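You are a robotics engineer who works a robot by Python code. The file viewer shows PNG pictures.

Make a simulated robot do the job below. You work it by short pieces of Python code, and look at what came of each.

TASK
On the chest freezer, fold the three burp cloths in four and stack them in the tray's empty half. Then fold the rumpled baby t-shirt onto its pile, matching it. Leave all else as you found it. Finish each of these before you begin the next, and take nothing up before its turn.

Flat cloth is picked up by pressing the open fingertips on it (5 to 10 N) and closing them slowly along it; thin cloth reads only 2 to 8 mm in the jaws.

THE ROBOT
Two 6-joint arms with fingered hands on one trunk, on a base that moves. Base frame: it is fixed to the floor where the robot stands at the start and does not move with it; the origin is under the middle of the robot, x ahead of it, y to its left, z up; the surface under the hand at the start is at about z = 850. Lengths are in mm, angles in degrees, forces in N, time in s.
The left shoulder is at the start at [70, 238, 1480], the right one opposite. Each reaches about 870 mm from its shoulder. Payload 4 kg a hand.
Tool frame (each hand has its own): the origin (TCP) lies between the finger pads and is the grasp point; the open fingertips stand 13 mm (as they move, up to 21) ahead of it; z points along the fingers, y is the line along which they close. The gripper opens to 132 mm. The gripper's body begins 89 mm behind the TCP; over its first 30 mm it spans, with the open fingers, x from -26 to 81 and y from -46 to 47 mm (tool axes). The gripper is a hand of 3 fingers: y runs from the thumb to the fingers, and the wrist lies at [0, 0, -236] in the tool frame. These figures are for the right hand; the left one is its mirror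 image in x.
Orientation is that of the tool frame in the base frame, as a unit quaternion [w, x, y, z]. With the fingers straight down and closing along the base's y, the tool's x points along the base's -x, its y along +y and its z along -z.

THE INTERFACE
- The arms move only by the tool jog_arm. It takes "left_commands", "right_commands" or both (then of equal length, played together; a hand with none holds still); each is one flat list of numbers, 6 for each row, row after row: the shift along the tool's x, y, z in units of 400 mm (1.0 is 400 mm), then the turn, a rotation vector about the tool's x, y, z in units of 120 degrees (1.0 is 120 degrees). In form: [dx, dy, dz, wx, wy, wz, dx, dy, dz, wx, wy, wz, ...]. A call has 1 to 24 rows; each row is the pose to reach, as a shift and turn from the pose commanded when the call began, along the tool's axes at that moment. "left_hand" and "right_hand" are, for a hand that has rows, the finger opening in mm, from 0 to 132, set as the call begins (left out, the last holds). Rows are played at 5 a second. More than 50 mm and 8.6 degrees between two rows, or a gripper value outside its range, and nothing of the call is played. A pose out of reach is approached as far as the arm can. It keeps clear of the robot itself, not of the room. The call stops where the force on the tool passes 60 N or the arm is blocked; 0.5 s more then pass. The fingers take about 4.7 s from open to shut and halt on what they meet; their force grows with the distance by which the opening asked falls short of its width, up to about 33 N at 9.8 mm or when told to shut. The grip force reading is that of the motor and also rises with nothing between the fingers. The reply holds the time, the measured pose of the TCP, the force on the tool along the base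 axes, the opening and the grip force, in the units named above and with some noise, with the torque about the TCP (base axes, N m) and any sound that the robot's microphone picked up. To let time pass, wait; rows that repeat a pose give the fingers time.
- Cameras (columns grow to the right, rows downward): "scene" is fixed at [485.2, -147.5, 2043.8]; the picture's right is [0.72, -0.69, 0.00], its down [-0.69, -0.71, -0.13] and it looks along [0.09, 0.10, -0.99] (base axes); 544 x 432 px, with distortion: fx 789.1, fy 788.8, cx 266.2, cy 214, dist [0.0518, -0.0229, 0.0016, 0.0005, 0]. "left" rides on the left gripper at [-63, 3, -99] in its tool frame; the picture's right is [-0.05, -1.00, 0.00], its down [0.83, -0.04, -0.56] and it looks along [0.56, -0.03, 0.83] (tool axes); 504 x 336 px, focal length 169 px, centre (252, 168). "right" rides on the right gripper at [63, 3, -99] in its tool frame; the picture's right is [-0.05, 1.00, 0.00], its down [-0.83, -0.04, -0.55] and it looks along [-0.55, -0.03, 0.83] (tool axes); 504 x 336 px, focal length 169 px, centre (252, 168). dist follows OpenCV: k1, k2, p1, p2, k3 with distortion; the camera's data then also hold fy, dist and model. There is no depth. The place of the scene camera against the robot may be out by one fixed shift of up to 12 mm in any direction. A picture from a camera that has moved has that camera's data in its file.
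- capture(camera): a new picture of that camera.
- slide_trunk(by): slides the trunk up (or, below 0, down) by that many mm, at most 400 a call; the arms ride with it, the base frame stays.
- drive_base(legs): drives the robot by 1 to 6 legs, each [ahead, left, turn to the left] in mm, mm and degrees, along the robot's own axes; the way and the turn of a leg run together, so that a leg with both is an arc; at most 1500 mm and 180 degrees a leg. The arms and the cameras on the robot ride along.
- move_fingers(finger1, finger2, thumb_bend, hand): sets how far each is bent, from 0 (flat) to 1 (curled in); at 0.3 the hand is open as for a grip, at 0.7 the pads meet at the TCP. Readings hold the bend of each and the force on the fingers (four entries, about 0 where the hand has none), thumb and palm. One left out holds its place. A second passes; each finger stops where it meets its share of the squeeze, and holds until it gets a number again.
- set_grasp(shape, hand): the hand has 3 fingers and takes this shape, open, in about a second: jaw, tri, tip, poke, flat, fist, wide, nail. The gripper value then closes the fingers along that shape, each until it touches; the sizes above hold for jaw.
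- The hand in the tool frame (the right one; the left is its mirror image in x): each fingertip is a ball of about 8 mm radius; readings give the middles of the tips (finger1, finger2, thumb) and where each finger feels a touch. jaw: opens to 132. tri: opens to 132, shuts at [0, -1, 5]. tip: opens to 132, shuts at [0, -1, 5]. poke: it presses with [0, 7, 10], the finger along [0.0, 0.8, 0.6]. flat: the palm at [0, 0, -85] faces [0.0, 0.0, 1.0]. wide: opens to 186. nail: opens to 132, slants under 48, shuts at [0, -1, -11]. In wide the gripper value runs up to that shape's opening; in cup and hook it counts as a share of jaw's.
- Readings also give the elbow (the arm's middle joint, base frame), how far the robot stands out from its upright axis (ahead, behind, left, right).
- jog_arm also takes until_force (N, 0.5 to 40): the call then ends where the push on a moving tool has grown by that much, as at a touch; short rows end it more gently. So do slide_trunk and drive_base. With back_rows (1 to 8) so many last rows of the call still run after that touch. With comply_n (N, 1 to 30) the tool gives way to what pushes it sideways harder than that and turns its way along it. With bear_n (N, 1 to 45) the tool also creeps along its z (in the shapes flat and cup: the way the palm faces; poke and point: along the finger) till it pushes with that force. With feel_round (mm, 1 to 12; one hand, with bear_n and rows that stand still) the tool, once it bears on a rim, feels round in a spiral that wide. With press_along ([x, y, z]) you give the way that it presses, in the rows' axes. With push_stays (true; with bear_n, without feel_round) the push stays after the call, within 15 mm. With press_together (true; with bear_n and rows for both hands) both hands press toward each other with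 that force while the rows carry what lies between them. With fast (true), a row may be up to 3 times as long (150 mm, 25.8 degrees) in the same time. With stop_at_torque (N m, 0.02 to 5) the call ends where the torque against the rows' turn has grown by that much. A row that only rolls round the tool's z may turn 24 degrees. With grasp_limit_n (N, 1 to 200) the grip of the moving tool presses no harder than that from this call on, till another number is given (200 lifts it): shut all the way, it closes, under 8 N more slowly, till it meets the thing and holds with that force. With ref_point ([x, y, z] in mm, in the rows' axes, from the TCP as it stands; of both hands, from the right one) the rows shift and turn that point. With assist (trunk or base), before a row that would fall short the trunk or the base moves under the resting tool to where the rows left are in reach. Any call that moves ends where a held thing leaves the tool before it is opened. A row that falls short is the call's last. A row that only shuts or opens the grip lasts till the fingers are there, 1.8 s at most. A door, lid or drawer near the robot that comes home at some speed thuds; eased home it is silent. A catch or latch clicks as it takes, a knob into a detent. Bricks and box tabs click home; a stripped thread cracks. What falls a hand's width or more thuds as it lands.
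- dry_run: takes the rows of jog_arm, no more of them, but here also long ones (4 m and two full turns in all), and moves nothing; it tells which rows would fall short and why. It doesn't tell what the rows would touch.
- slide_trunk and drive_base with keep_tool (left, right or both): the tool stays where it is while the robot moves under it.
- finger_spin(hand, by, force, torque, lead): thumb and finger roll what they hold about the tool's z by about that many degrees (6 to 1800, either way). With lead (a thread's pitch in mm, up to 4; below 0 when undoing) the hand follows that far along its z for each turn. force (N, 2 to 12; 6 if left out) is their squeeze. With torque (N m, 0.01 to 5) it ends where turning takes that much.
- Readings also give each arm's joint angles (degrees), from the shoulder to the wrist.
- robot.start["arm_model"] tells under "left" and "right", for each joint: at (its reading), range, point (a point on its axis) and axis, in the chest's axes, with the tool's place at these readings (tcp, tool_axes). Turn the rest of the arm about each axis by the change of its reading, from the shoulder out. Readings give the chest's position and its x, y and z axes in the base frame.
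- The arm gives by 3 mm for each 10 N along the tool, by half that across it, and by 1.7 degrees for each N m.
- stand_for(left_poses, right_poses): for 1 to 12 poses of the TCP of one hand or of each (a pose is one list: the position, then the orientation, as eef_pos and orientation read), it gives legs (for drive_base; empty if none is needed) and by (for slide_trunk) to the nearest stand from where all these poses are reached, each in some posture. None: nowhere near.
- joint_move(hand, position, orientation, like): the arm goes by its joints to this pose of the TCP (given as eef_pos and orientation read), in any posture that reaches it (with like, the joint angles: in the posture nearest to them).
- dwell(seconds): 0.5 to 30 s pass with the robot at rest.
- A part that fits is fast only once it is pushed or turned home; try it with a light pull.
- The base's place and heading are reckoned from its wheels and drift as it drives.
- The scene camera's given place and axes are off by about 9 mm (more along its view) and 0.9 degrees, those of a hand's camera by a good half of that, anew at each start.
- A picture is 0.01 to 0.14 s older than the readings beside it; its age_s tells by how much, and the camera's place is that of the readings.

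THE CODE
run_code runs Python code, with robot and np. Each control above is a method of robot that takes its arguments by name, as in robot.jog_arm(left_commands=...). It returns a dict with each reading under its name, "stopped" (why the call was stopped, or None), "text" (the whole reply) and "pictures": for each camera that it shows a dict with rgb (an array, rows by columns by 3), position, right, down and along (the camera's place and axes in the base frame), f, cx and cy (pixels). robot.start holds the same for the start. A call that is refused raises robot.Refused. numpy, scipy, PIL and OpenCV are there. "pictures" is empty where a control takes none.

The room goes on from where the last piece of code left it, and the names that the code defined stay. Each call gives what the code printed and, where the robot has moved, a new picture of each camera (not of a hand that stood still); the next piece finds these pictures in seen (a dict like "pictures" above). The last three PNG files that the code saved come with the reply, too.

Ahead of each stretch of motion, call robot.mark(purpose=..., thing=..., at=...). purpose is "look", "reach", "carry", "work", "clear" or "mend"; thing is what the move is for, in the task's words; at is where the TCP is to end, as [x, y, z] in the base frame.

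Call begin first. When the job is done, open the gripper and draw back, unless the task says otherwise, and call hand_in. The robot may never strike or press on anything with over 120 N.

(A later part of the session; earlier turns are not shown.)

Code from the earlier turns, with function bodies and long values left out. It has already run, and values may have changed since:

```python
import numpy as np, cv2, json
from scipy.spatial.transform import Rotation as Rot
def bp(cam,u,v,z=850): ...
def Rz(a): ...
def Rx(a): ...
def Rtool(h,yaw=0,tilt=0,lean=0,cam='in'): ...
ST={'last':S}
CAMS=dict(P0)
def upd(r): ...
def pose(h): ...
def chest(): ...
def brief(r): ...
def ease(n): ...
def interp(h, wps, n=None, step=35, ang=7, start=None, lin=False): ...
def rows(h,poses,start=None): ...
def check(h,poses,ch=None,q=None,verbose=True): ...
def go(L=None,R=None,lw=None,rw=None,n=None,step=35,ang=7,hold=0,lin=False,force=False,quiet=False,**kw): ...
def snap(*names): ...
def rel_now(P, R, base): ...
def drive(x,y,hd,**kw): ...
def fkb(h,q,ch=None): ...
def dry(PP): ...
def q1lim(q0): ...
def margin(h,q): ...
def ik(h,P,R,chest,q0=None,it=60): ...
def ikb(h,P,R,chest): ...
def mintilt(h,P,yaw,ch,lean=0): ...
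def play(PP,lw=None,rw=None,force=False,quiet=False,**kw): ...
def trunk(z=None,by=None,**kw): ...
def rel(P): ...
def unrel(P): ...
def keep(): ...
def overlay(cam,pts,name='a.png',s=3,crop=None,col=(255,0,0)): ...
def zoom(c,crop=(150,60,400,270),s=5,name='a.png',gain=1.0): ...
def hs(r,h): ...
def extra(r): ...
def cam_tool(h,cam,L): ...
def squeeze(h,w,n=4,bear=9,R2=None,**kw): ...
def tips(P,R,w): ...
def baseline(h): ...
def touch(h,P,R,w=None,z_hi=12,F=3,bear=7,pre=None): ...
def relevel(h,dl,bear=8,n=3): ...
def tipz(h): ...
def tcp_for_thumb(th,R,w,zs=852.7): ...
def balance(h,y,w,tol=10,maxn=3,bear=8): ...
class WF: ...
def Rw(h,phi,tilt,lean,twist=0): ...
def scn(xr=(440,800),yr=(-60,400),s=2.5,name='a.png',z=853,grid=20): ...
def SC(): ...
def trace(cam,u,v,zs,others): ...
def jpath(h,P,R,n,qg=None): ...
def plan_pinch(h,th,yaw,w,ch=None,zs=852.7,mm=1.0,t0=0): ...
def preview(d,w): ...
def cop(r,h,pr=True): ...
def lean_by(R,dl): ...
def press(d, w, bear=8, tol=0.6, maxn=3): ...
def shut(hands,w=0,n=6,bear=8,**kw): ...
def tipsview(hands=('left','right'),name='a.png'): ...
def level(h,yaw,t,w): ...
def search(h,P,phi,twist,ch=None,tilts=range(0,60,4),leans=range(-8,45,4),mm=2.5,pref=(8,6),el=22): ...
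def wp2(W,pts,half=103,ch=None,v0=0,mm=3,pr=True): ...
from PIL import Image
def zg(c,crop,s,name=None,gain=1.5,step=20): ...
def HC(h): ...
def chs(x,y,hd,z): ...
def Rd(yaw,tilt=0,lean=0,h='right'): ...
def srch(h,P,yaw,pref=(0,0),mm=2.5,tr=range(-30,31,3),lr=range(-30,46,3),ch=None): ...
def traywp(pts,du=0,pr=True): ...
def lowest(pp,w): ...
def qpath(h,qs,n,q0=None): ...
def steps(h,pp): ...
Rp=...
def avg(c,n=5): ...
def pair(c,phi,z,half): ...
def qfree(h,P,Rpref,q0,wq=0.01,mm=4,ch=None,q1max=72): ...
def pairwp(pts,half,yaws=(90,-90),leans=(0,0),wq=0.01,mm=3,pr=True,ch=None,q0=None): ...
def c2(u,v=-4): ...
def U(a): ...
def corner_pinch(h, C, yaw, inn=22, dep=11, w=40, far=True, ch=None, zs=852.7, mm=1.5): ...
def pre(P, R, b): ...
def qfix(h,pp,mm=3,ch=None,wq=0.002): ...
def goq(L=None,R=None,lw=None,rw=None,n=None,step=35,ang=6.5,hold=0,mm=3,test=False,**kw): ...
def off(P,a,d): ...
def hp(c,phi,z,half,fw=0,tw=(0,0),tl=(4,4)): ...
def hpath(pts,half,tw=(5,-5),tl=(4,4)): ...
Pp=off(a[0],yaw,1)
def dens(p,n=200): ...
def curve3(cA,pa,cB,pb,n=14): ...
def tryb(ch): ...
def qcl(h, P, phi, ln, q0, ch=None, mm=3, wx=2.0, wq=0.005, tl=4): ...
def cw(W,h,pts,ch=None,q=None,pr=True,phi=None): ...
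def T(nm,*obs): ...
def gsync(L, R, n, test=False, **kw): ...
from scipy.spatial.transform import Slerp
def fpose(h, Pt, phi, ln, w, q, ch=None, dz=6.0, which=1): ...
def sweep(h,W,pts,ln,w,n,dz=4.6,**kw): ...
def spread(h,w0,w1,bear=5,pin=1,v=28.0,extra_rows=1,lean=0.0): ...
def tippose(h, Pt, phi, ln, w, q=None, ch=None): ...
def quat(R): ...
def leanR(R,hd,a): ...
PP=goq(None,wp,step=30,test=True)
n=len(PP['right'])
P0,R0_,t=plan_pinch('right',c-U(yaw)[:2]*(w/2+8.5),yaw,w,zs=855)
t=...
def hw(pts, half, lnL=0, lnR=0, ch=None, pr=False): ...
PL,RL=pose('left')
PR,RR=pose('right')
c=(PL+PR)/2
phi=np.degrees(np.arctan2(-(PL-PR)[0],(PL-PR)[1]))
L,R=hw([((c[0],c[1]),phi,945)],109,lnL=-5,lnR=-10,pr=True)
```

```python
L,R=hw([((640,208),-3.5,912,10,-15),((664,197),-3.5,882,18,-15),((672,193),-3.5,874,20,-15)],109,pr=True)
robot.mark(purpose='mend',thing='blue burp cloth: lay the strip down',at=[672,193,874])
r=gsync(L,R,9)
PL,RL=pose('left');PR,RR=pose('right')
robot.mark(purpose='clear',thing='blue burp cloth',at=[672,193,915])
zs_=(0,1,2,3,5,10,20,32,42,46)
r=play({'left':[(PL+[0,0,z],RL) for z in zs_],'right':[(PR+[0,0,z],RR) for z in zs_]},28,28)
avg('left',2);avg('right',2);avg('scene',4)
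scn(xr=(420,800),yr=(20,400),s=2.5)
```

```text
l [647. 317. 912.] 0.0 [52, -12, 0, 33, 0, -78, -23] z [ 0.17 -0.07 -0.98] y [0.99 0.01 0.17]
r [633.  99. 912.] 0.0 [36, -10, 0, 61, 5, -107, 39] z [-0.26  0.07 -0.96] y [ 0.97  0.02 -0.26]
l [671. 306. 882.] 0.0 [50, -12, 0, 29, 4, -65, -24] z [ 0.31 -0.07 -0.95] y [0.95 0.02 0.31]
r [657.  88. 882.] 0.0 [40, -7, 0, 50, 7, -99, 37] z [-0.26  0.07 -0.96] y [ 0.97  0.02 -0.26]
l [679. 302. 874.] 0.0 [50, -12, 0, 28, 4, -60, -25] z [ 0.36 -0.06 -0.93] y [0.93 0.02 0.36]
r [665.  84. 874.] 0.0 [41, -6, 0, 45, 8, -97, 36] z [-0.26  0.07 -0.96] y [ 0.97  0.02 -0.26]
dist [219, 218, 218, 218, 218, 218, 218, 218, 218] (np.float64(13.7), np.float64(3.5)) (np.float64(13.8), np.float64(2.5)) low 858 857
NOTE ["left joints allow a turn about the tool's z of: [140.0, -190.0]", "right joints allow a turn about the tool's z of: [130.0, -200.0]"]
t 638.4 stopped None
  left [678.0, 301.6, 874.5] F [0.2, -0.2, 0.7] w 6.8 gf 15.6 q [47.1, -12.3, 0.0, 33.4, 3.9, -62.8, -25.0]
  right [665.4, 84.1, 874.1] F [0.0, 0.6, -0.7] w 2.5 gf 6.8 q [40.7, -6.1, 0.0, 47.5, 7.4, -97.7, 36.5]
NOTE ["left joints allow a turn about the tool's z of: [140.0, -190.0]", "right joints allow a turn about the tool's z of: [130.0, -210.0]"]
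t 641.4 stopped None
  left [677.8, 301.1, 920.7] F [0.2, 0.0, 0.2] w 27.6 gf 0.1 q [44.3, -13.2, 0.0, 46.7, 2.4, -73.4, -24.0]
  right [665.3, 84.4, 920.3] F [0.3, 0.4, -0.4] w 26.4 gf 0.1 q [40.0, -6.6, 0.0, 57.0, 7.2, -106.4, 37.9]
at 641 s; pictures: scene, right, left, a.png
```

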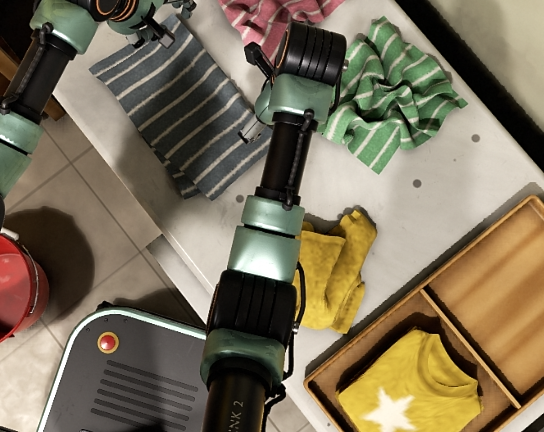

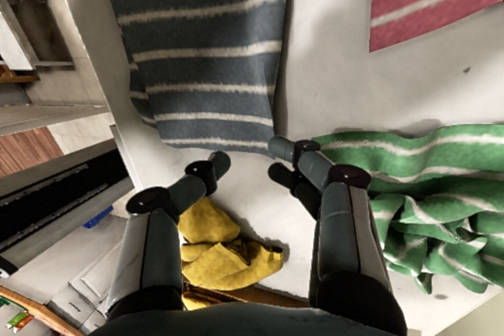

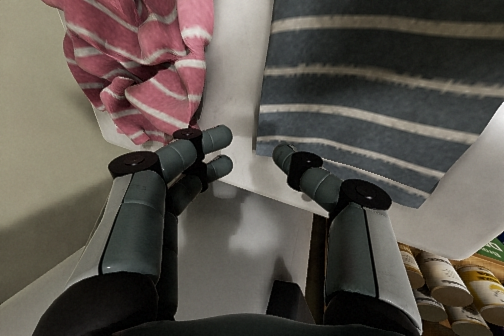

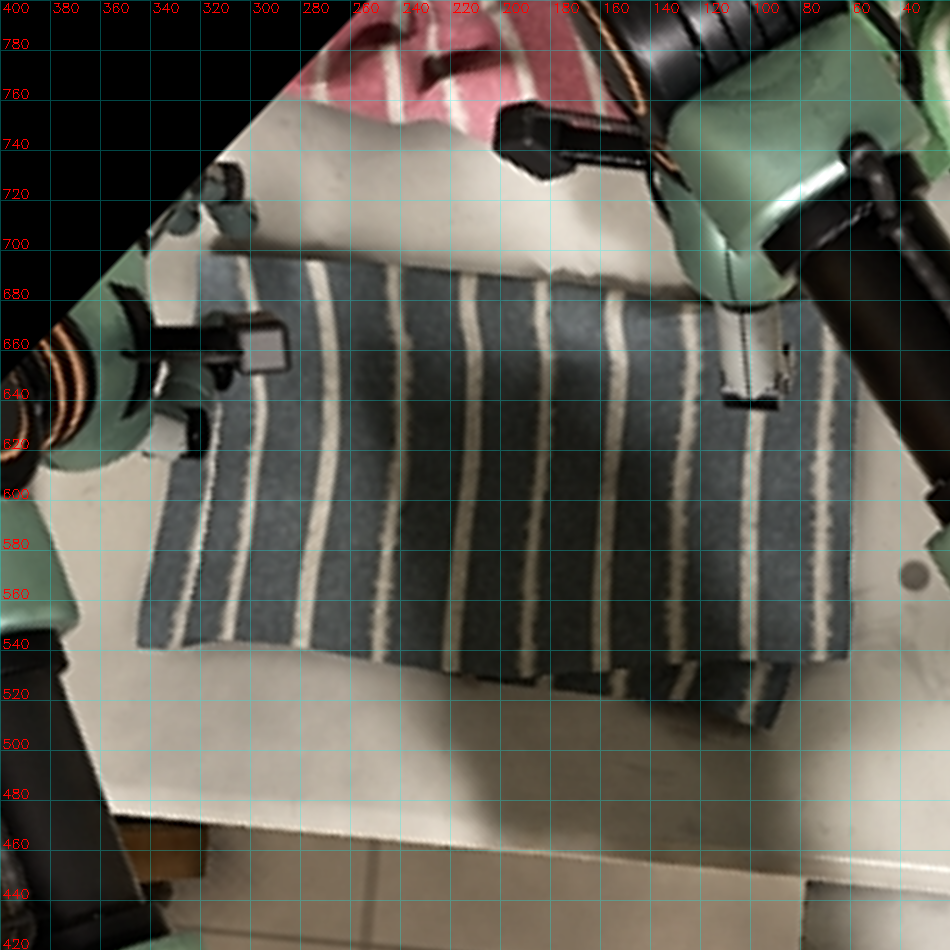

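```python
def pp2(h,c,yaw,w,ch,zs=854.0,tmax=40,mm=1.5):
    for t in range(0,tmax+1,2):
        R=level(h,yaw,t,w);P=tcp_for_thumb(np.array(c[:2])-U(yaw)[:2]*(w/2+8.5),R,w,zs)
        s=[ikb(h,P+[0,0,dz],R,ch) for dz in (-4,22)]
        if min(s[0][0],s[1][0])>mm and s[0][1][3]>24: return P,R,t
for c in [(600,170),(610,200),(590,140)]:
    for ax in (25,40,55):
        hd0=np.degrees(np.arctan2(c[1]+73,c[0]-95)); out=[]
        for dh in (-3,0,3):
            for z in (1365,1400):
                ch=chs(95,-73,hd0+dh,z)
                a=pp2('left',np.array(c)+55*U(ax+90)[:2],ax,46,ch); b=pp2('right',np.array(c)-55*U(ax+90)[:2],ax,46,ch)
                out.append((None if a is None else a[2],None if b is None else b[2]))
        print(c,ax,round(hd0),out)
```

```text
(600, 170) 25 26 [(22, 34), (20, 32), (28, 28), (26, 26), (34, 22), (32, 20)]
(600, 170) 40 26 [(30, 26), (28, 22), (36, 20), (34, 18), (None, 16), (None, 14)]
(600, 170) 55 26 [(40, 18), (38, None), (None, 16), (None, 12), (None, 12), (None, 10)]
(610, 200) 25 28 [(14, 32), (12, 28), (22, 24), (20, 22), (28, 18), (24, 16)]
(610, 200) 40 28 [(26, 20), (24, 18), (34, 16), (32, 14), (40, 10), (38, 8)]
(610, 200) 55 28 [(36, None), (34, None), (None, 10), (None, None), (None, 6), (None, 2)]
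(590, 140) 25 23 [(26, 36), (24, 34), (32, 30), (30, 30), (38, 24), (38, 24)]
(590, 140) 40 23 [(32, 28), (30, 26), (40, 24), (38, 22), (None, 18), (None, 18)]
(590, 140) 55 23 [(None, 22), (None, None), (None, 20), (None, 18), (None, 16), (None, 14)]
at 641 s; pictures: none, as the robot has not moved
```

```python
robot.mark(purpose='reach',thing='blue burp cloth: its right corners',at=[530,85,890])
w=27;yaw=135
b1=(95,-73,44); ch=chs(*b1,1365)
P0,R0_,t=plan_pinch('right',np.array([546,69.]),yaw,w,ch=ch,zs=852.7); print(P0,t)
Pp,Rp=pre(P0+[0,0,75],R0_,b1); print(Pp.round())
PR,RR=pose('right')
# half the roll now, the rest after the turn
Rm=Slerp([0,1],Rot.from_matrix([RR,Rp]))(0.55).as_matrix()
n=11
PP={'right':qfix('right',interp('right',[(np.array([610,10,950.]),Rm)],n))[0],'left':qpath('left',[np.array([16,-6,0,118,18,-111,-23.])],n)}
print(steps('left',PP['left']),steps('right',PP['right']))
r=play(PP,rw=w)
r=drive(*b1)
P0,R0_,t=plan_pinch('right',np.array([546,69.]),yaw,w,zs=852.7)
r=goq(None,[(P0+[0,0,26],R0_)])
avg('right',4)
preview({'right':(P0,R0_)},w+6)
```

```text
Traceback (most recent call last):
  File "code257", line 4, in <module>
    P0,R0_,t=plan_pinch('right',np.array([546,69.]),yaw,w,ch=ch,zs=852.7); print(P0,t)
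    ^^^^^^^^
TypeError: cannot unpack non-iterable NoneType object
at 641 s; pictures: none, as the robot has not moved
```

```python
for hd in (40,44,48,52):
    for z in (1365,1400,1420):
        ch=chs(95,-73,hd,z); R=level('right',135,0,27); P=tcp_for_thumb(np.array([546,69.]),R,27,852.7)
        s=[ikb('right',P+[0,0,dz],R,ch) for dz in (-4,22)]
        print(hd,z,[round(x[0],1) for x in s],s[0][1].round())
```

```text
40 1365 [-6.4, -7.7] [   3.  -16.    0.   99.  -18. -102.  -98.]
40 1400 [-4.8, -6.0] [  3. -15.   0.  94. -16. -96. -96.]
40 1420 [-4.0, -5.1] [  3. -14.   0.  90. -15. -93. -95.]
44 1365 [-1.2, -2.1] [   1.  -11.    0.  103.  -13. -104.  -94.]
44 1400 [-0.0, -0.9] [  1. -10.   0.  97. -11. -98. -92.]
44 1420 [0.6, -0.2] [  0.  -9.   0.  94. -11. -94. -92.]
48 1365 [4.5, 4.1] [  -1.   -5.    0.  106.   -7. -105.  -89.]
48 1400 [5.1, 4.7] [ -2.  -5.   0. 100.  -6. -99. -88.]
48 1420 [5.4, 5.0] [ -2.  -5.   0.  97.  -6. -95. -88.]
52 1365 [9.5, 4.7] [  -4.    1.    0.  109.   -1. -106.  -83.]
52 1400 [10.6, 10.7] [ -5.   1.   0. 104.  -1. -99. -83.]
52 1420 [10.6, 10.6] [ -5.   1.   0. 100.  -1. -96. -83.]
at 641 s; pictures: none, as the robot has not moved
```

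```python
robot.mark(purpose='reach',thing='blue burp cloth: its right corners',at=[530,85,890])
w=27;yaw=135
b1=(95,-73,48); ch=chs(*b1,1365)
P0,R0_,t=plan_pinch('right',np.array([546,69.]),yaw,w,ch=ch,zs=852.7); print(P0,t)
Pp,Rp=pre(P0+[0,0,75],R0_,b1); print(Pp.round())
PR,RR=pose('right')
Rm=Slerp([0,1],Rot.from_matrix([RR,Rp]))(0.55).as_matrix()
n=11
PP={'right':qfix('right',interp('right',[(np.array([610,-10,955.]),Rm)],n))[0],'left':qpath('left',[np.array([16,-6,0,118,18,-111,-23.])],n)}
print(steps('left',PP['left']),steps('right',PP['right']))
r=play(PP,rw=w)
r=drive(*b1)
P0,R0_,t=plan_pinch('right',np.array([546,69.]),yaw,w,zs=852.7)
r=goq(None,[(P0+[0,0,26],R0_)])
avg('right',4)
preview({'right':(P0,R0_)},w+6)
```

```text
[530.38177949  84.61822051 866.39865685] 0
[560. -69. 941.]
(np.float64(29.1), np.float64(1.4)) (np.float64(13.0), np.float64(8.5))
NOTE ["left joints allow a turn about the tool's z of: [150.0, -190.0]", "right joints allow a turn about the tool's z of: [200.0, -140.0]"]
t 644.2 stopped None
  left [492.0, 283.8, 1064.8] F [0.1, -0.2, 0.5] w 27.6 gf 0.0 q [16.2, -6.3, 0.0, 118.6, 17.5, -111.8, -23.1]
  right [610.5, -10.7, 954.7] F [0.1, 0.2, -0.4] w 26.4 gf 0.0 q [10.8, -6.7, 0.0, 109.1, -2.1, -112.2, -30.9]
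t 645.9 stopped None
  left [349.3, 394.3, 1065.1] F [0.1, 0.2, 0.6] w 27.6 gf 0.1 q [16.2, -6.3, 0.0, 118.6, 17.6, -111.8, -23.1]
  right [558.1, 155.7, 955.1] F [-0.6, 0.3, -0.4] w 26.4 gf 0.1 q [10.8, -6.8, 0.0, 109.2, -2.2, -112.3, -30.8]
[98.4, -70.8, 48.0] [97.7, -72.3, 1365.5]
NOTE ["right joints allow a turn about the tool's z of: [260.0, -80.0]"]
t 648.2 stopped None
  left [348.9, 394.6, 1065.0] F [0.3, 0.1, 0.6] w 27.6 gf 0.0 q [16.2, -6.3, 0.0, 118.5, 17.6, -111.8, -23.1]
  right [530.2, 84.6, 892.6] F [-0.1, 0.1, -0.3] w 26.4 gf 0.1 q [0.3, -6.4, 0.0, 110.3, -8.3, -110.4, -89.8]
at 648 s; pictures: scene, right, left, a.png
```

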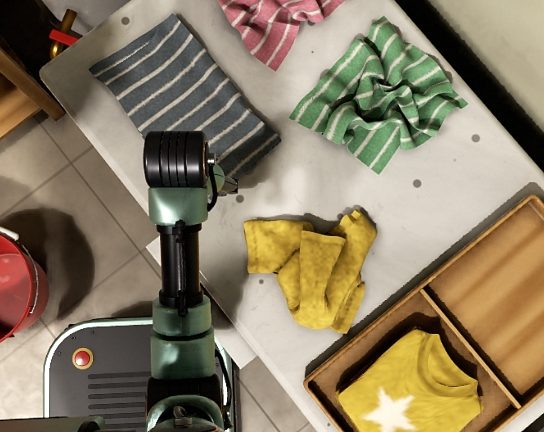

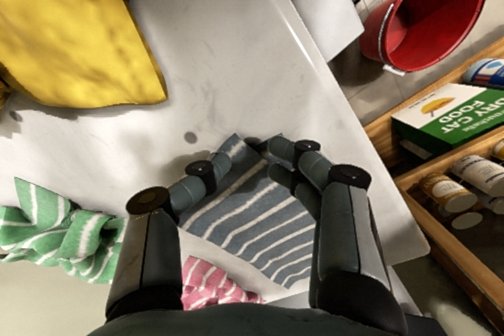

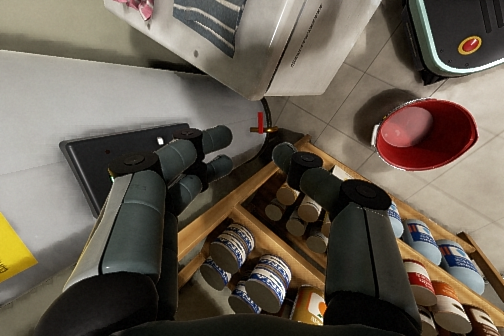

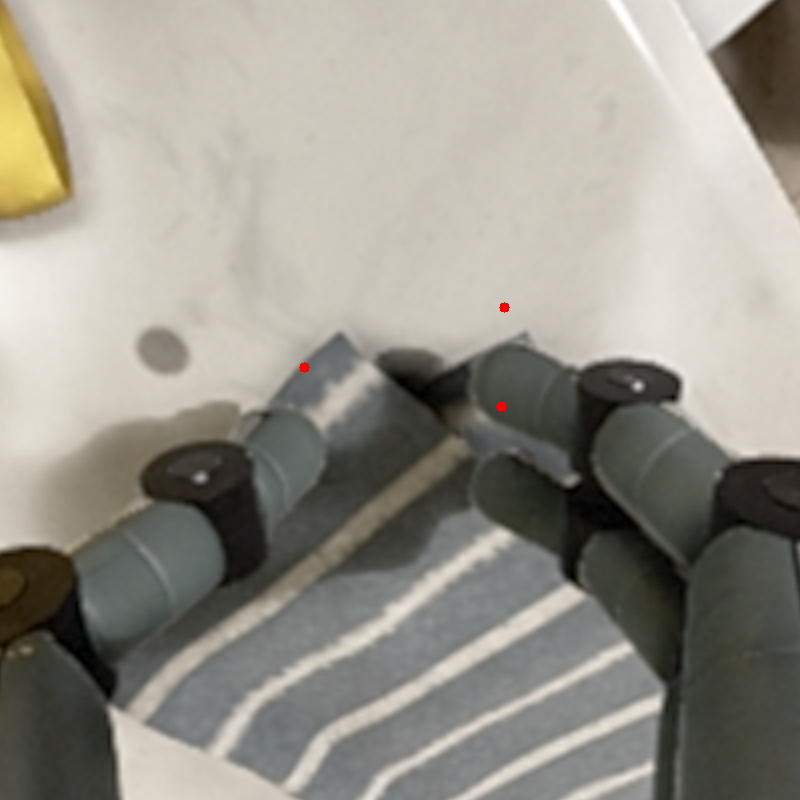

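```python
Rc=HC('right')
def px4(u,v): return (150+(u+.5)/4-.5,50+(v+.5)/4-.5)
for nm,p in [('TR',(343,331)),('BR',(527,331)),('cross',(425,395)),('top edge',(245,430)),('top hem',(540,500)),('bot hem',(590,440))]:
    print(nm,bp(Rc,*px4(*p),853).round(1))
```

```text
TR [533.6  70.2 853. ]
BR [507.   99.5 853. ]
cross [533.   93.8 853. ]
top edge [568.6  68.6 853. ]
top hem [535.1 135.1 853. ]
bot hem [515.4 130.7 853. ]
at 648 s; pictures: none, as the robot has not moved
```

```python
w=22;yaw=146
R0_=level('right',yaw,0,w); P0=tcp_for_thumb(np.array([541.5,77.5]),R0_,w,852.5); print(tips(P0,R0_,w).round(1),ikb('right',P0,R0_,chest())[0])
robot.mark(purpose='work',thing='blue burp cloth: match its corners',at=[516,95,866])
r=go(None,[(P0+[0,0,10],R0_)],n=4,rw=w,quiet=True)
ys=press({'right':(P0,R0_)},w,bear=5,maxn=2,tol=0.5)
avg('right',2); a=zg(CAMS['right'],(170,90,340,240),4.5,None,1.7)
r=spread('right',22,2,bear=5,pin=1,lean=float(np.degrees(np.arcsin(pose('right')[1][2,1]))),extra_rows=2)
avg('right',3);avg('scene',3); b=zg(CAMS['right'],(170,90,340,240),4.5,None,1.7)
Image.fromarray(np.hstack([a,b])).save('a.png')
```

```text
[[502.6  89.5 860.5]
 [515.8 109.1 860.5]
 [541.5  77.5 862.6]] 2.8588988381378613
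   right cop 22.8 Fz -7.2 z 865.8 lean -1.2 w 21.1 ff [0.1, 0.1, 0.0, 0.0, 0.1, 0.1]
   right cop 25.8 Fz -4.0 z 865.5 lean 0.3 w 21.7 ff [0.1, 0.0, 0.0, 0.0, 0.0, 0.0]
   right cop 5.9 Fz -5.3 z 865.9 lean 2.1 w 21.5 ff [0.1, 0.1, 0.0, 0.1, 2.5, 0.0]
lean 2.055692003662456 2.055692003662456
t 654.5 stopped None
  left [348.7, 394.6, 1065.0] F [0.3, -0.1, 0.7] w 27.6 gf 0.1 q [16.3, -6.3, 0.0, 118.4, 17.6, -111.7, -23.1]
  right [517.3, 94.8, 865.2] F [0.2, 0.1, 3.9] w 0.0 gf 14.9 q [-0.7, -6.3, 0.0, 106.2, -4.4, -105.8, -99.4]
[[11.6, 0.3, 4.7], [-12.0, 0.6, 4.9], [-0.2, -2.7, 4.2]]
   right cop 21.4 Fz -4.3 z 865.2 lean 2.1 w 0.0 ff [0.0, 0.1, 0.0, 0.0, 0.0, 0.1]
at 655 s; pictures: scene, right, a.png
```

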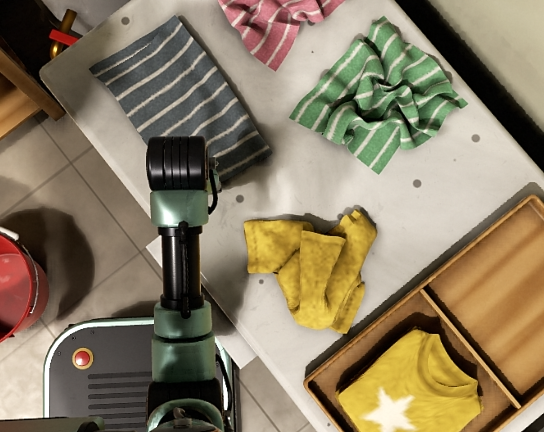

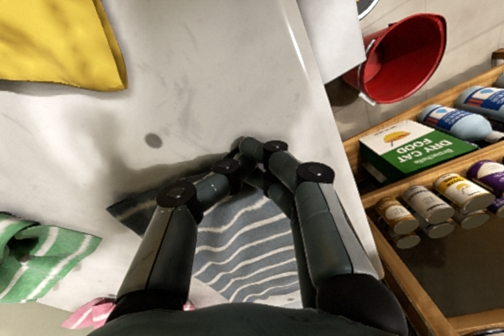

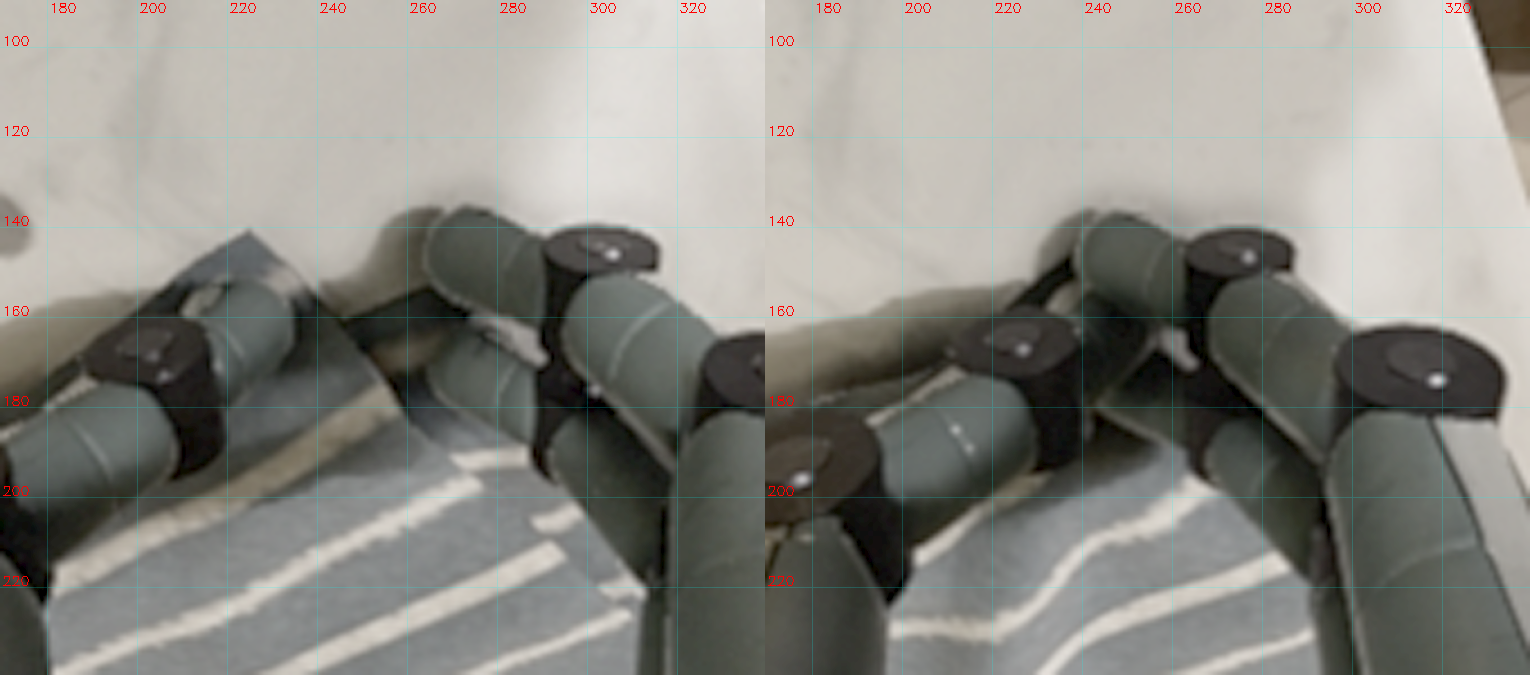

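```python
P,R_=pose('right')
robot.mark(purpose='clear',thing='blue burp cloth',at=[600,60,960])
r=play({'right':[(P+[0,0,z],R_) for z in (3,5,7,12,22,34)]},rw=16)
s=srch('right',(600,0,975),86); print(s)
r=goq(None,[(P+[15,-15,65],R_),(np.array([600,0,975.]),Rtool('right',86,s[0],s[1]))],rw=48)
avg('right',4);avg('scene',5)
scn(xr=(420,800),yr=(20,400),s=2.5)
```

```text
NOTE ["right joints allow a turn about the tool's z of: [270.0, -70.0]"]
t 656.9 stopped None
  left [349.0, 394.6, 1065.0] F [0.3, 0.1, 0.6] w 27.6 gf 0.1 q [16.2, -6.3, 0.0, 118.5, 17.6, -111.8, -23.1]
  right [517.3, 95.1, 896.3] F [-0.1, 0.2, -0.1] w 16.0 gf 0.0 q [0.7, -7.0, 0.0, 110.5, -5.4, -111.7, -100.0]
(0, 6, 7.3)
right dev max 7 end 0 (np.float64(21.7), np.float64(7.0))
NOTE ["right joints allow a turn about the tool's z of: [180.0, -150.0]"]
t 659.8 stopped None
  left [349.6, 394.0, 1065.1] F [0.3, -0.1, 0.4] w 27.6 gf 0.0 q [16.2, -6.3, 0.0, 118.5, 17.6, -111.7, -23.1]
  right [600.7, -1.1, 974.5] F [-0.2, 0.4, -0.6] w 47.7 gf 0.1 q [-3.4, 37.3, 0.0, 123.3, 43.1, -106.8, -16.3]
at 660 s; pictures: scene, right, a.png
```

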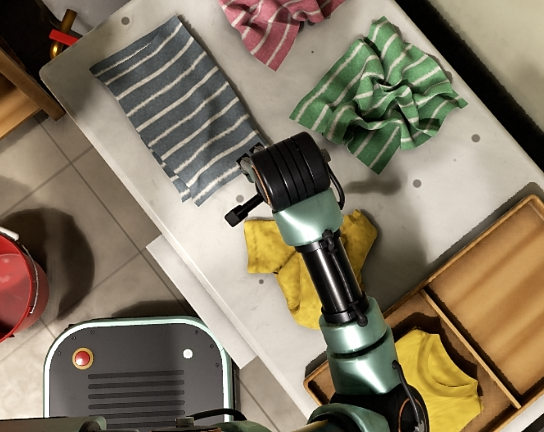

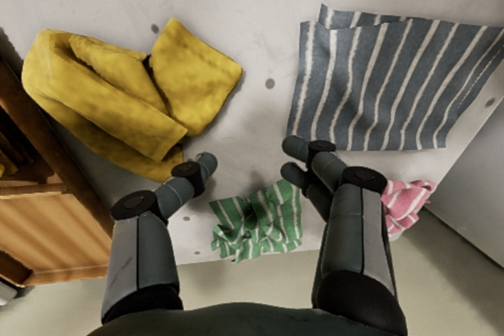

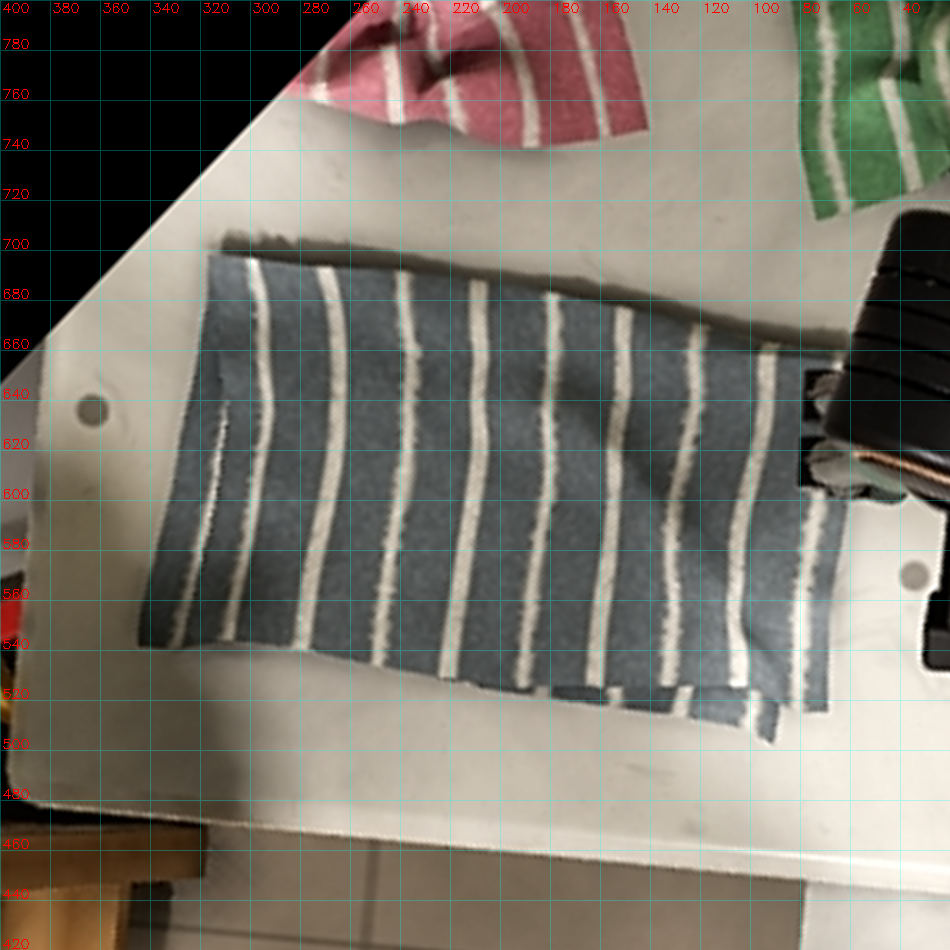

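```python
yaw=82;w=90
c=np.array([605,196.])
P0,R0_,t=plan_pinch('right',c-U(yaw)[:2]*(w/2+8.5),yaw,w,zs=854.5); print(P0,t)
robot.mark(purpose='work',thing='blue burp cloth: turn it for the second fold',at=[592,205,868])
r=goq(None,[(P0+[0,-30,60],R0_),(P0+[0,0,16],R0_)],rw=w)
ys=press({'right':(P0,R0_)},w,bear=7,maxn=2,tol=0.55)
P,R_=pose('right')
pp=[(P+np.array([-13,9,0.])*t,Rz(-44*t)@R_) for t in ease(12)]
r=play({'right':pp},bear_n=7)
P,R_=pose('right')
r=play({'right':[(P+[0,0,z],R_) for z in (6,18,32,44,50)]},rw=46)
avg('scene',4);avg('right',2)
scn(xr=(420,800),yr=(20,400),s=2.5)
```

```text
[605.00500762 196.03563109 868.1997729 ] 0
right dev max 6 end 0 (np.float64(34.5), np.float64(4.7))
NOTE ["right joints allow a turn about the tool's z of: [200.0, -140.0]"]
t 661.9 stopped None
  left [348.9, 394.6, 1065.0] F [0.2, -0.2, 0.6] w 27.6 gf 0.1 q [16.1, -6.3, 0.0, 118.7, 17.6, -111.8, -23.1]
  right [605.3, 197.0, 884.9] F [-0.1, 0.0, -0.3] w 89.7 gf 0.0 q [24.0, -5.9, 0.0, 78.0, -6.1, -102.2, -32.9]
   right cop 41.2 Fz -7.0 z 865.6 lean 0.1 w 89.5 ff [0.1, 0.1, 0.0, 0.0, 0.0, 0.0]
   right cop 22.1 Fz -6.6 z 865.4 lean 0.4 w 89.7 ff [0.0, 0.0, 0.0, 0.0, 0.0, 0.1]
NOTE ["right joints allow a turn about the tool's z of: [160.0, -180.0]"]
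t 667.7 stopped None
  left [348.5, 394.8, 1065.1] F [0.1, -0.3, 0.4] w 27.6 gf 0.0 q [16.2, -6.3, 0.0, 118.6, 17.6, -111.8, -23.1]
  right [592.3, 205.6, 865.3] F [0.1, 0.8, 6.5] w 90.2 gf 0.0 q [22.8, -7.7, 0.0, 75.7, -7.5, -98.2, 11.7]
NOTE ["right joints allow a turn about the tool's z of: [160.0, -180.0]"]
t 669.2 stopped None
  left [348.9, 394.7, 1065.1] F [0.1, 0.1, 0.7] w 27.6 gf 0.1 q [16.2, -6.3, 0.0, 118.7, 17.6, -111.8, -23.1]
  right [591.8, 204.8, 912.5] F [0.0, 0.0, -0.3] w 45.8 gf 0.1 q [24.1, -8.4, 0.0, 82.5, -8.3, -106.6, 11.1]
at 669 s; pictures: scene, right, a.png
```

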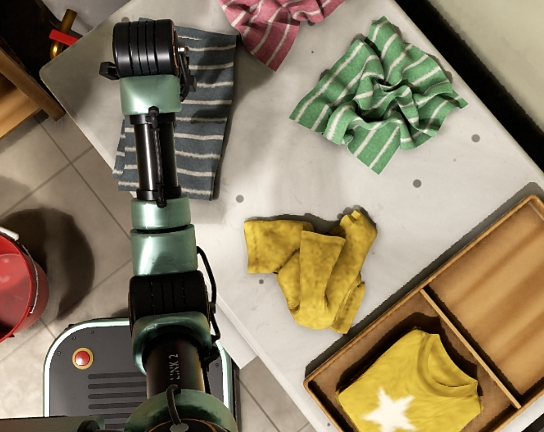

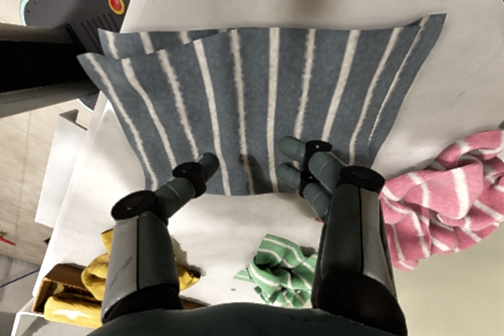

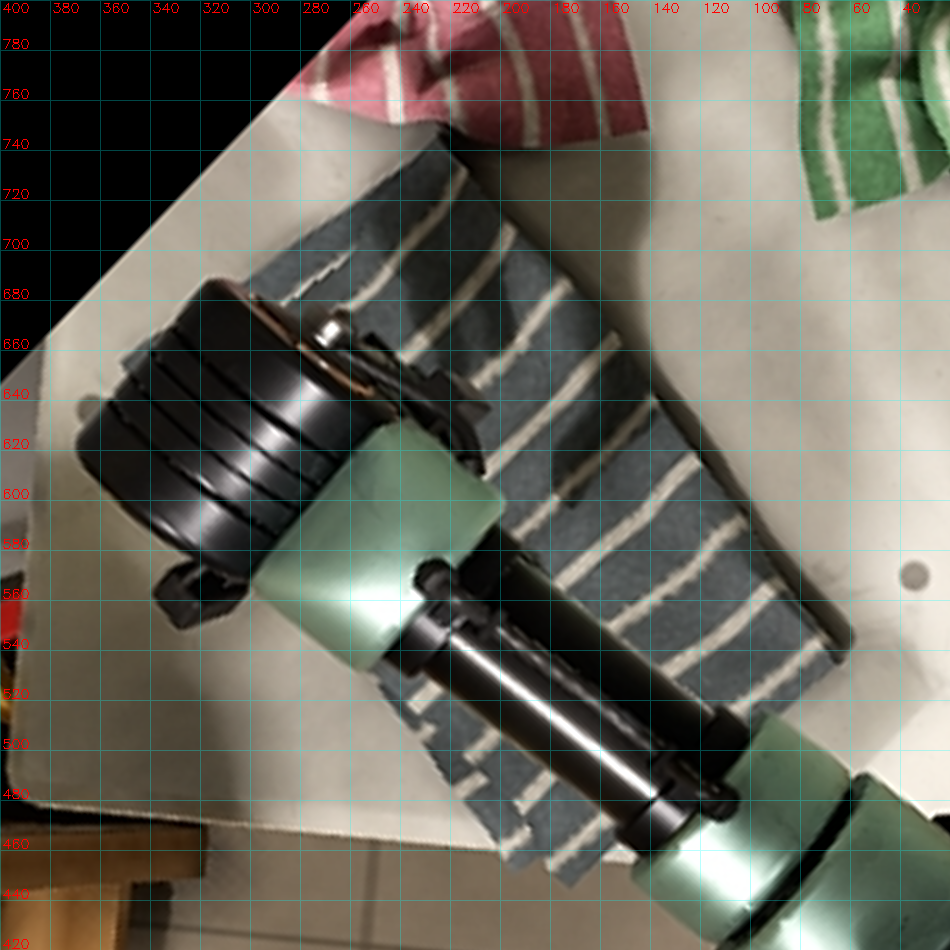

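```python
avg('right',6);Rc=HC('right');S=SC()
W=WF((592,205),38)
for nm,p in [('TR',(77,57)),('BR',(98,30)),('BL',(446,14)),('TL',(421,25)),('hem5',(236,29)),('hem4',(275,28)),('tube5',(249,194)),('tube6',(225,194)),('tube4',(275,193))]:
    print(nm,W.inv(bp(Rc,*p,854)).round())
for nm,p in [('tubeL',(238,34)),('tubeR',(214,200)),('TR',(119,191)),('BR',(113,174))]: print('scene',nm,W.inv(bp(S,*p,856)).round())
Image.fromarray(zg(CAMS['right'],(60,0,460,220),2.8,None,1.7)).save('a.png')
```

```text
TR [-131.   69.  854.]
BR [-106.   84.  854.]
BL [140.  79. 854.]
TL [126.  74. 854.]
hem5 [ -6.  79. 854.]
hem4 [ 22.  78. 854.]
tube5 [ -6. -81. 854.]
tube6 [-36. -79. 854.]
tube4 [ 26. -81. 854.]
scene tubeL [134. -81. 856.]
scene tubeR [-131.  -83.  856.]
scene TR [-138.   62.  856.]
scene BR [-113.   76.  856.]
at 669 s; pictures: a.png
```

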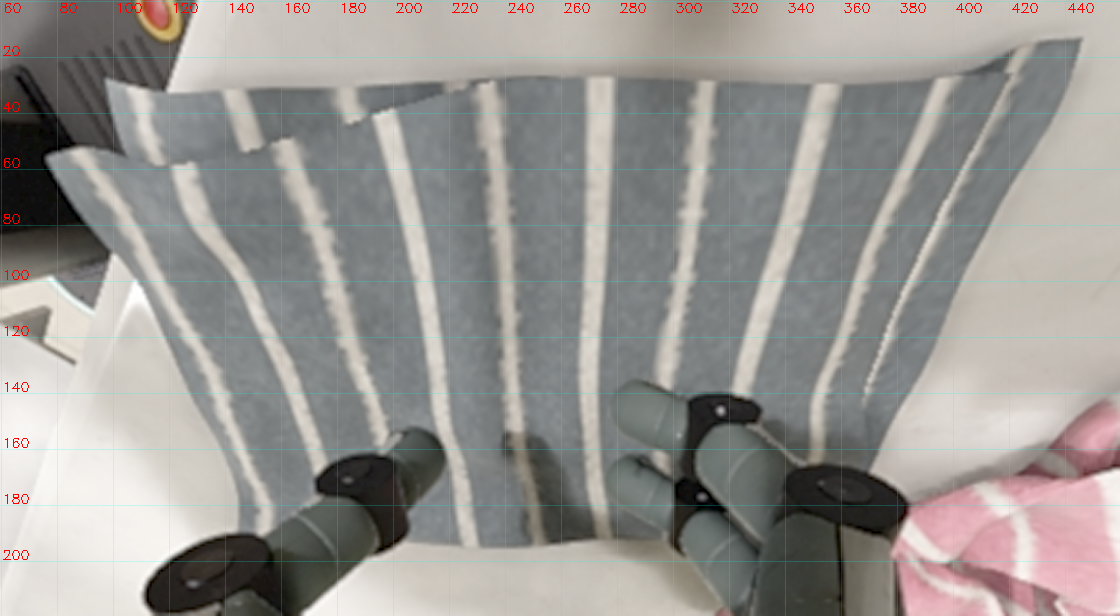

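```python
w=46;yaw=35
cL=W.p(9.5,57,0)[:2];cR=W.p(1.5,-58,0)[:2]; print(cL,cR)
for hd in (26,28,30):
    ch=chs(98,-72,hd,1400); a=pp2('left',cL,yaw,w,ch);b=pp2('right',cR,yaw,w,ch); print(hd,a and a[2],b and b[2])
```

```text
[564.39339807 255.76539697] [628.8903817 160.2188685]
26 20 26
28 24 22
30 28 18
at 669 s; pictures: none, as the robot has not moved
```

```python
import inspect
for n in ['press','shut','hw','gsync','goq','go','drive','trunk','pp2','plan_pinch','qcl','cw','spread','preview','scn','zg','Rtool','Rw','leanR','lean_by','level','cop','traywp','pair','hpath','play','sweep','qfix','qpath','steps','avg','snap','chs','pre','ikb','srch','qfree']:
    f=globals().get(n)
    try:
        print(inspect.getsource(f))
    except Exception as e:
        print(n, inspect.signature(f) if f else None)
print(brief(ST['last']) if 'brief' in globals() else None)
```

```text
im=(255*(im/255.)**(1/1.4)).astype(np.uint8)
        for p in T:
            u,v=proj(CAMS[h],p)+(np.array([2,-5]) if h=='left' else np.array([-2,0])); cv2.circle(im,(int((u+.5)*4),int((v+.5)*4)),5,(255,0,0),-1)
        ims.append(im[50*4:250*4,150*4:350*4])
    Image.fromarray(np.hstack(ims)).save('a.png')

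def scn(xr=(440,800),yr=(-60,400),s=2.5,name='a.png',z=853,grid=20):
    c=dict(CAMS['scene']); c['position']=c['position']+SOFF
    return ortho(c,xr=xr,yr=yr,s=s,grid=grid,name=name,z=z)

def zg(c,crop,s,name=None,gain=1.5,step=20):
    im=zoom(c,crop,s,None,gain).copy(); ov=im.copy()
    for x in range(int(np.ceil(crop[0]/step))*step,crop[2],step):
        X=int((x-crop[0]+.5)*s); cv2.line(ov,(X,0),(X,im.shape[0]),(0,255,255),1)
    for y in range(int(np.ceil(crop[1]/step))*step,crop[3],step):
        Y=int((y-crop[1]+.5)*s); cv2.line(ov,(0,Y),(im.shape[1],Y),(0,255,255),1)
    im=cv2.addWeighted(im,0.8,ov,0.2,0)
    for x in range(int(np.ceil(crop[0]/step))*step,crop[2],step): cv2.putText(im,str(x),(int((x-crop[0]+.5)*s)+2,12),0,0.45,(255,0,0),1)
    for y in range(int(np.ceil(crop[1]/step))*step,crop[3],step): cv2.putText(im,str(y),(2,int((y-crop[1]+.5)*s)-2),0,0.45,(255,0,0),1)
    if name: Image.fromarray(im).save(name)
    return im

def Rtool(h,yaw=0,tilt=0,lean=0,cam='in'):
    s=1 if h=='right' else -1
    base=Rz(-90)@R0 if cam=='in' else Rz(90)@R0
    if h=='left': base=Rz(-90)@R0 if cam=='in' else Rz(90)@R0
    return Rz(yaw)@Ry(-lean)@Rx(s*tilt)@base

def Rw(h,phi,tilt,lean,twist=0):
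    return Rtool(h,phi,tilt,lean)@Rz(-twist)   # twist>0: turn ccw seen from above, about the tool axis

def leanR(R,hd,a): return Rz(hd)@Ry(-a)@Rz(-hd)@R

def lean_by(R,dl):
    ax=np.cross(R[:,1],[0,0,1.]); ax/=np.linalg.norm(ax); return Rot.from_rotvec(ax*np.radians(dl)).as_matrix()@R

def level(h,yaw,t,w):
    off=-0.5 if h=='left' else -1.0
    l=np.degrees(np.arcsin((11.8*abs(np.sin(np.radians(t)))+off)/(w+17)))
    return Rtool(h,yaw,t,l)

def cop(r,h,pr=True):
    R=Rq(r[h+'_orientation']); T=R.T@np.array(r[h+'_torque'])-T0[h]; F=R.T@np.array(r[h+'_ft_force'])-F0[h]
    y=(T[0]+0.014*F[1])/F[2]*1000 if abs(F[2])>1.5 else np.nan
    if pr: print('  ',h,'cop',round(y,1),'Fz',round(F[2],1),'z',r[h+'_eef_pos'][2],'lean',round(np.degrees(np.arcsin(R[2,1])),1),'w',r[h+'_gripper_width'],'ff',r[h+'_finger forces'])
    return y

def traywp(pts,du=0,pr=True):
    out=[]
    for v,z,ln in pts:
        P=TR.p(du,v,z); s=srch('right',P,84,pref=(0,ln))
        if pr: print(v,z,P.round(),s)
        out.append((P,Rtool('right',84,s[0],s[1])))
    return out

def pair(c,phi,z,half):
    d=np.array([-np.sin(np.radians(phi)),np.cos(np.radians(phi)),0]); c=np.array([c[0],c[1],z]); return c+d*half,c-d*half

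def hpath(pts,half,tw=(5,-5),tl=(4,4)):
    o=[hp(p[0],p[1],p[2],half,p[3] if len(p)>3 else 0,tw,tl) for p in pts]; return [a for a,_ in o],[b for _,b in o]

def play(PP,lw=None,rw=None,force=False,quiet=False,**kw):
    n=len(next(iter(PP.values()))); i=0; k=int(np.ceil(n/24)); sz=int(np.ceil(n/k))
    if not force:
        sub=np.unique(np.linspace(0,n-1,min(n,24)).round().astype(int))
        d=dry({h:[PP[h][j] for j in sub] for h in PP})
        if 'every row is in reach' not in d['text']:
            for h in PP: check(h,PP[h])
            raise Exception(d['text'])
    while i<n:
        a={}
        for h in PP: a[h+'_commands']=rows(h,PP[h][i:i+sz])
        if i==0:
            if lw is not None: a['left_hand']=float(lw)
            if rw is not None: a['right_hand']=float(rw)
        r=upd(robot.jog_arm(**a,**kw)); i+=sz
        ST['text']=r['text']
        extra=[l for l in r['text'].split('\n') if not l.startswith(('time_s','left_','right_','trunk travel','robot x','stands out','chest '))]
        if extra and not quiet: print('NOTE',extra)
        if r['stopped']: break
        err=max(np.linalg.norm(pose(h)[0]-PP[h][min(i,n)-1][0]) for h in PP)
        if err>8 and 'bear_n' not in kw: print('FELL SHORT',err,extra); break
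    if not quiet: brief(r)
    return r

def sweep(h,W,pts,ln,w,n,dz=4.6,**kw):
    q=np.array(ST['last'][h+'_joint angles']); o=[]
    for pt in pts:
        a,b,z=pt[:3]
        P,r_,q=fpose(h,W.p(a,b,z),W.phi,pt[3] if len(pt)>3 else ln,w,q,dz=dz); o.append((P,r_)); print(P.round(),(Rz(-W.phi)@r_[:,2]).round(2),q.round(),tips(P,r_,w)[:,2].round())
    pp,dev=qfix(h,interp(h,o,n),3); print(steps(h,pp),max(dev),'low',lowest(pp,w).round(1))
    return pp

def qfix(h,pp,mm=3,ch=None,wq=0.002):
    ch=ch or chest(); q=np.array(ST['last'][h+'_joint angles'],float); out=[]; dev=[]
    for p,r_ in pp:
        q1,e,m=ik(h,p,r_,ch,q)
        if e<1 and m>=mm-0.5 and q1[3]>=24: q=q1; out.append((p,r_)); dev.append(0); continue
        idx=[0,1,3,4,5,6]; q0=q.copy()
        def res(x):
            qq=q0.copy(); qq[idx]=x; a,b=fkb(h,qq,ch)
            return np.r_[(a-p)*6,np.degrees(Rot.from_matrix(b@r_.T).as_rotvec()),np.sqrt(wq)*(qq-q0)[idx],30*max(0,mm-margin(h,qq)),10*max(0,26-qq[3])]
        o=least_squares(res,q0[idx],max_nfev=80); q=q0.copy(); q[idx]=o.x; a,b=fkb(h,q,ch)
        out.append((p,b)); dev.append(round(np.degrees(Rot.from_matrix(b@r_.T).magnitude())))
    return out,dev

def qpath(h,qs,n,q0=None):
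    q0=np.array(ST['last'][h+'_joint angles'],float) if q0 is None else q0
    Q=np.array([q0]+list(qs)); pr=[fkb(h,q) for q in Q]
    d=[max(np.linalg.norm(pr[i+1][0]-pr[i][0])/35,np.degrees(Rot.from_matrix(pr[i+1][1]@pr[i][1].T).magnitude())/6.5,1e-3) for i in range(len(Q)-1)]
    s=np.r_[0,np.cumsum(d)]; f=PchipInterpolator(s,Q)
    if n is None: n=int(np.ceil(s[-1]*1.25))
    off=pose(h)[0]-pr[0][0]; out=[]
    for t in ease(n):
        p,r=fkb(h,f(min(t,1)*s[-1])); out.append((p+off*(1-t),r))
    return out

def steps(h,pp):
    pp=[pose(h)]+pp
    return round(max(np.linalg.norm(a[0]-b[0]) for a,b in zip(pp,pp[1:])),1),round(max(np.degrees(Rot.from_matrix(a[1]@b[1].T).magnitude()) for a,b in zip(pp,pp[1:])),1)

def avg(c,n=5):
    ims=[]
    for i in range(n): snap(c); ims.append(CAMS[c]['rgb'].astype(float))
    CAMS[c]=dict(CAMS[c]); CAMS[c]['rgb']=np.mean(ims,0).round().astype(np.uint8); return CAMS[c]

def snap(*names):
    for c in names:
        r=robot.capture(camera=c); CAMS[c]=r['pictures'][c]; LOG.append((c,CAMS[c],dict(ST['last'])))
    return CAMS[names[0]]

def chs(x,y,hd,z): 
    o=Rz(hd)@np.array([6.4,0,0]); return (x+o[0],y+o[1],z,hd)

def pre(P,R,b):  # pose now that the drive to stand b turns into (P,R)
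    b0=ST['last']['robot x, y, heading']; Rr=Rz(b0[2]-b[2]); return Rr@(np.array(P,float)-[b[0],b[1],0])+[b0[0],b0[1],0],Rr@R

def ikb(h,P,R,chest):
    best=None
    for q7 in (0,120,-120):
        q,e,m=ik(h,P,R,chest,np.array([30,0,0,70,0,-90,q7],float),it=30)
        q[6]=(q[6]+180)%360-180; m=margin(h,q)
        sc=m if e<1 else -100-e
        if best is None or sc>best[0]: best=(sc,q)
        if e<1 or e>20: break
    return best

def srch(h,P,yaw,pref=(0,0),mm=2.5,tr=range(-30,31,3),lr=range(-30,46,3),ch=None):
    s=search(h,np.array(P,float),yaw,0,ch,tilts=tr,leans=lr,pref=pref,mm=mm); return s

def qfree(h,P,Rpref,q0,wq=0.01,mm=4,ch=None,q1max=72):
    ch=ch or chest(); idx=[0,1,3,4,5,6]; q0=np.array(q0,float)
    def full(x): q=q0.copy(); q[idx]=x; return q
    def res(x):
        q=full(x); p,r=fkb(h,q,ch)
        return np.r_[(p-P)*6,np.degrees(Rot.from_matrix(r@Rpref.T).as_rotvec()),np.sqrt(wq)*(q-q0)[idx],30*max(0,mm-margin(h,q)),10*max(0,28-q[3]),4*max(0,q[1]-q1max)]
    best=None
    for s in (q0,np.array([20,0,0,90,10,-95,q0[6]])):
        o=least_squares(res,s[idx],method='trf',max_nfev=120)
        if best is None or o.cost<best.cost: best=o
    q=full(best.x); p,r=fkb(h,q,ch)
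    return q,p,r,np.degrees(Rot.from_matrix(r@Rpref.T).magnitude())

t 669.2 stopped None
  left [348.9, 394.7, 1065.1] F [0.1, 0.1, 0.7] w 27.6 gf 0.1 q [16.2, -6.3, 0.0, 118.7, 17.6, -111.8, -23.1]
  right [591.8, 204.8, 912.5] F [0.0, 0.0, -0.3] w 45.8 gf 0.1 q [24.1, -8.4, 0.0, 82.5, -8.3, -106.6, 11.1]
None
at 669 s; pictures: none, as the robot has not moved
```

```python
avg('scene',5); scn((400,1000),(-520,420),1.3,'a.png')
```

```text
at 669 s; pictures: a.png
```

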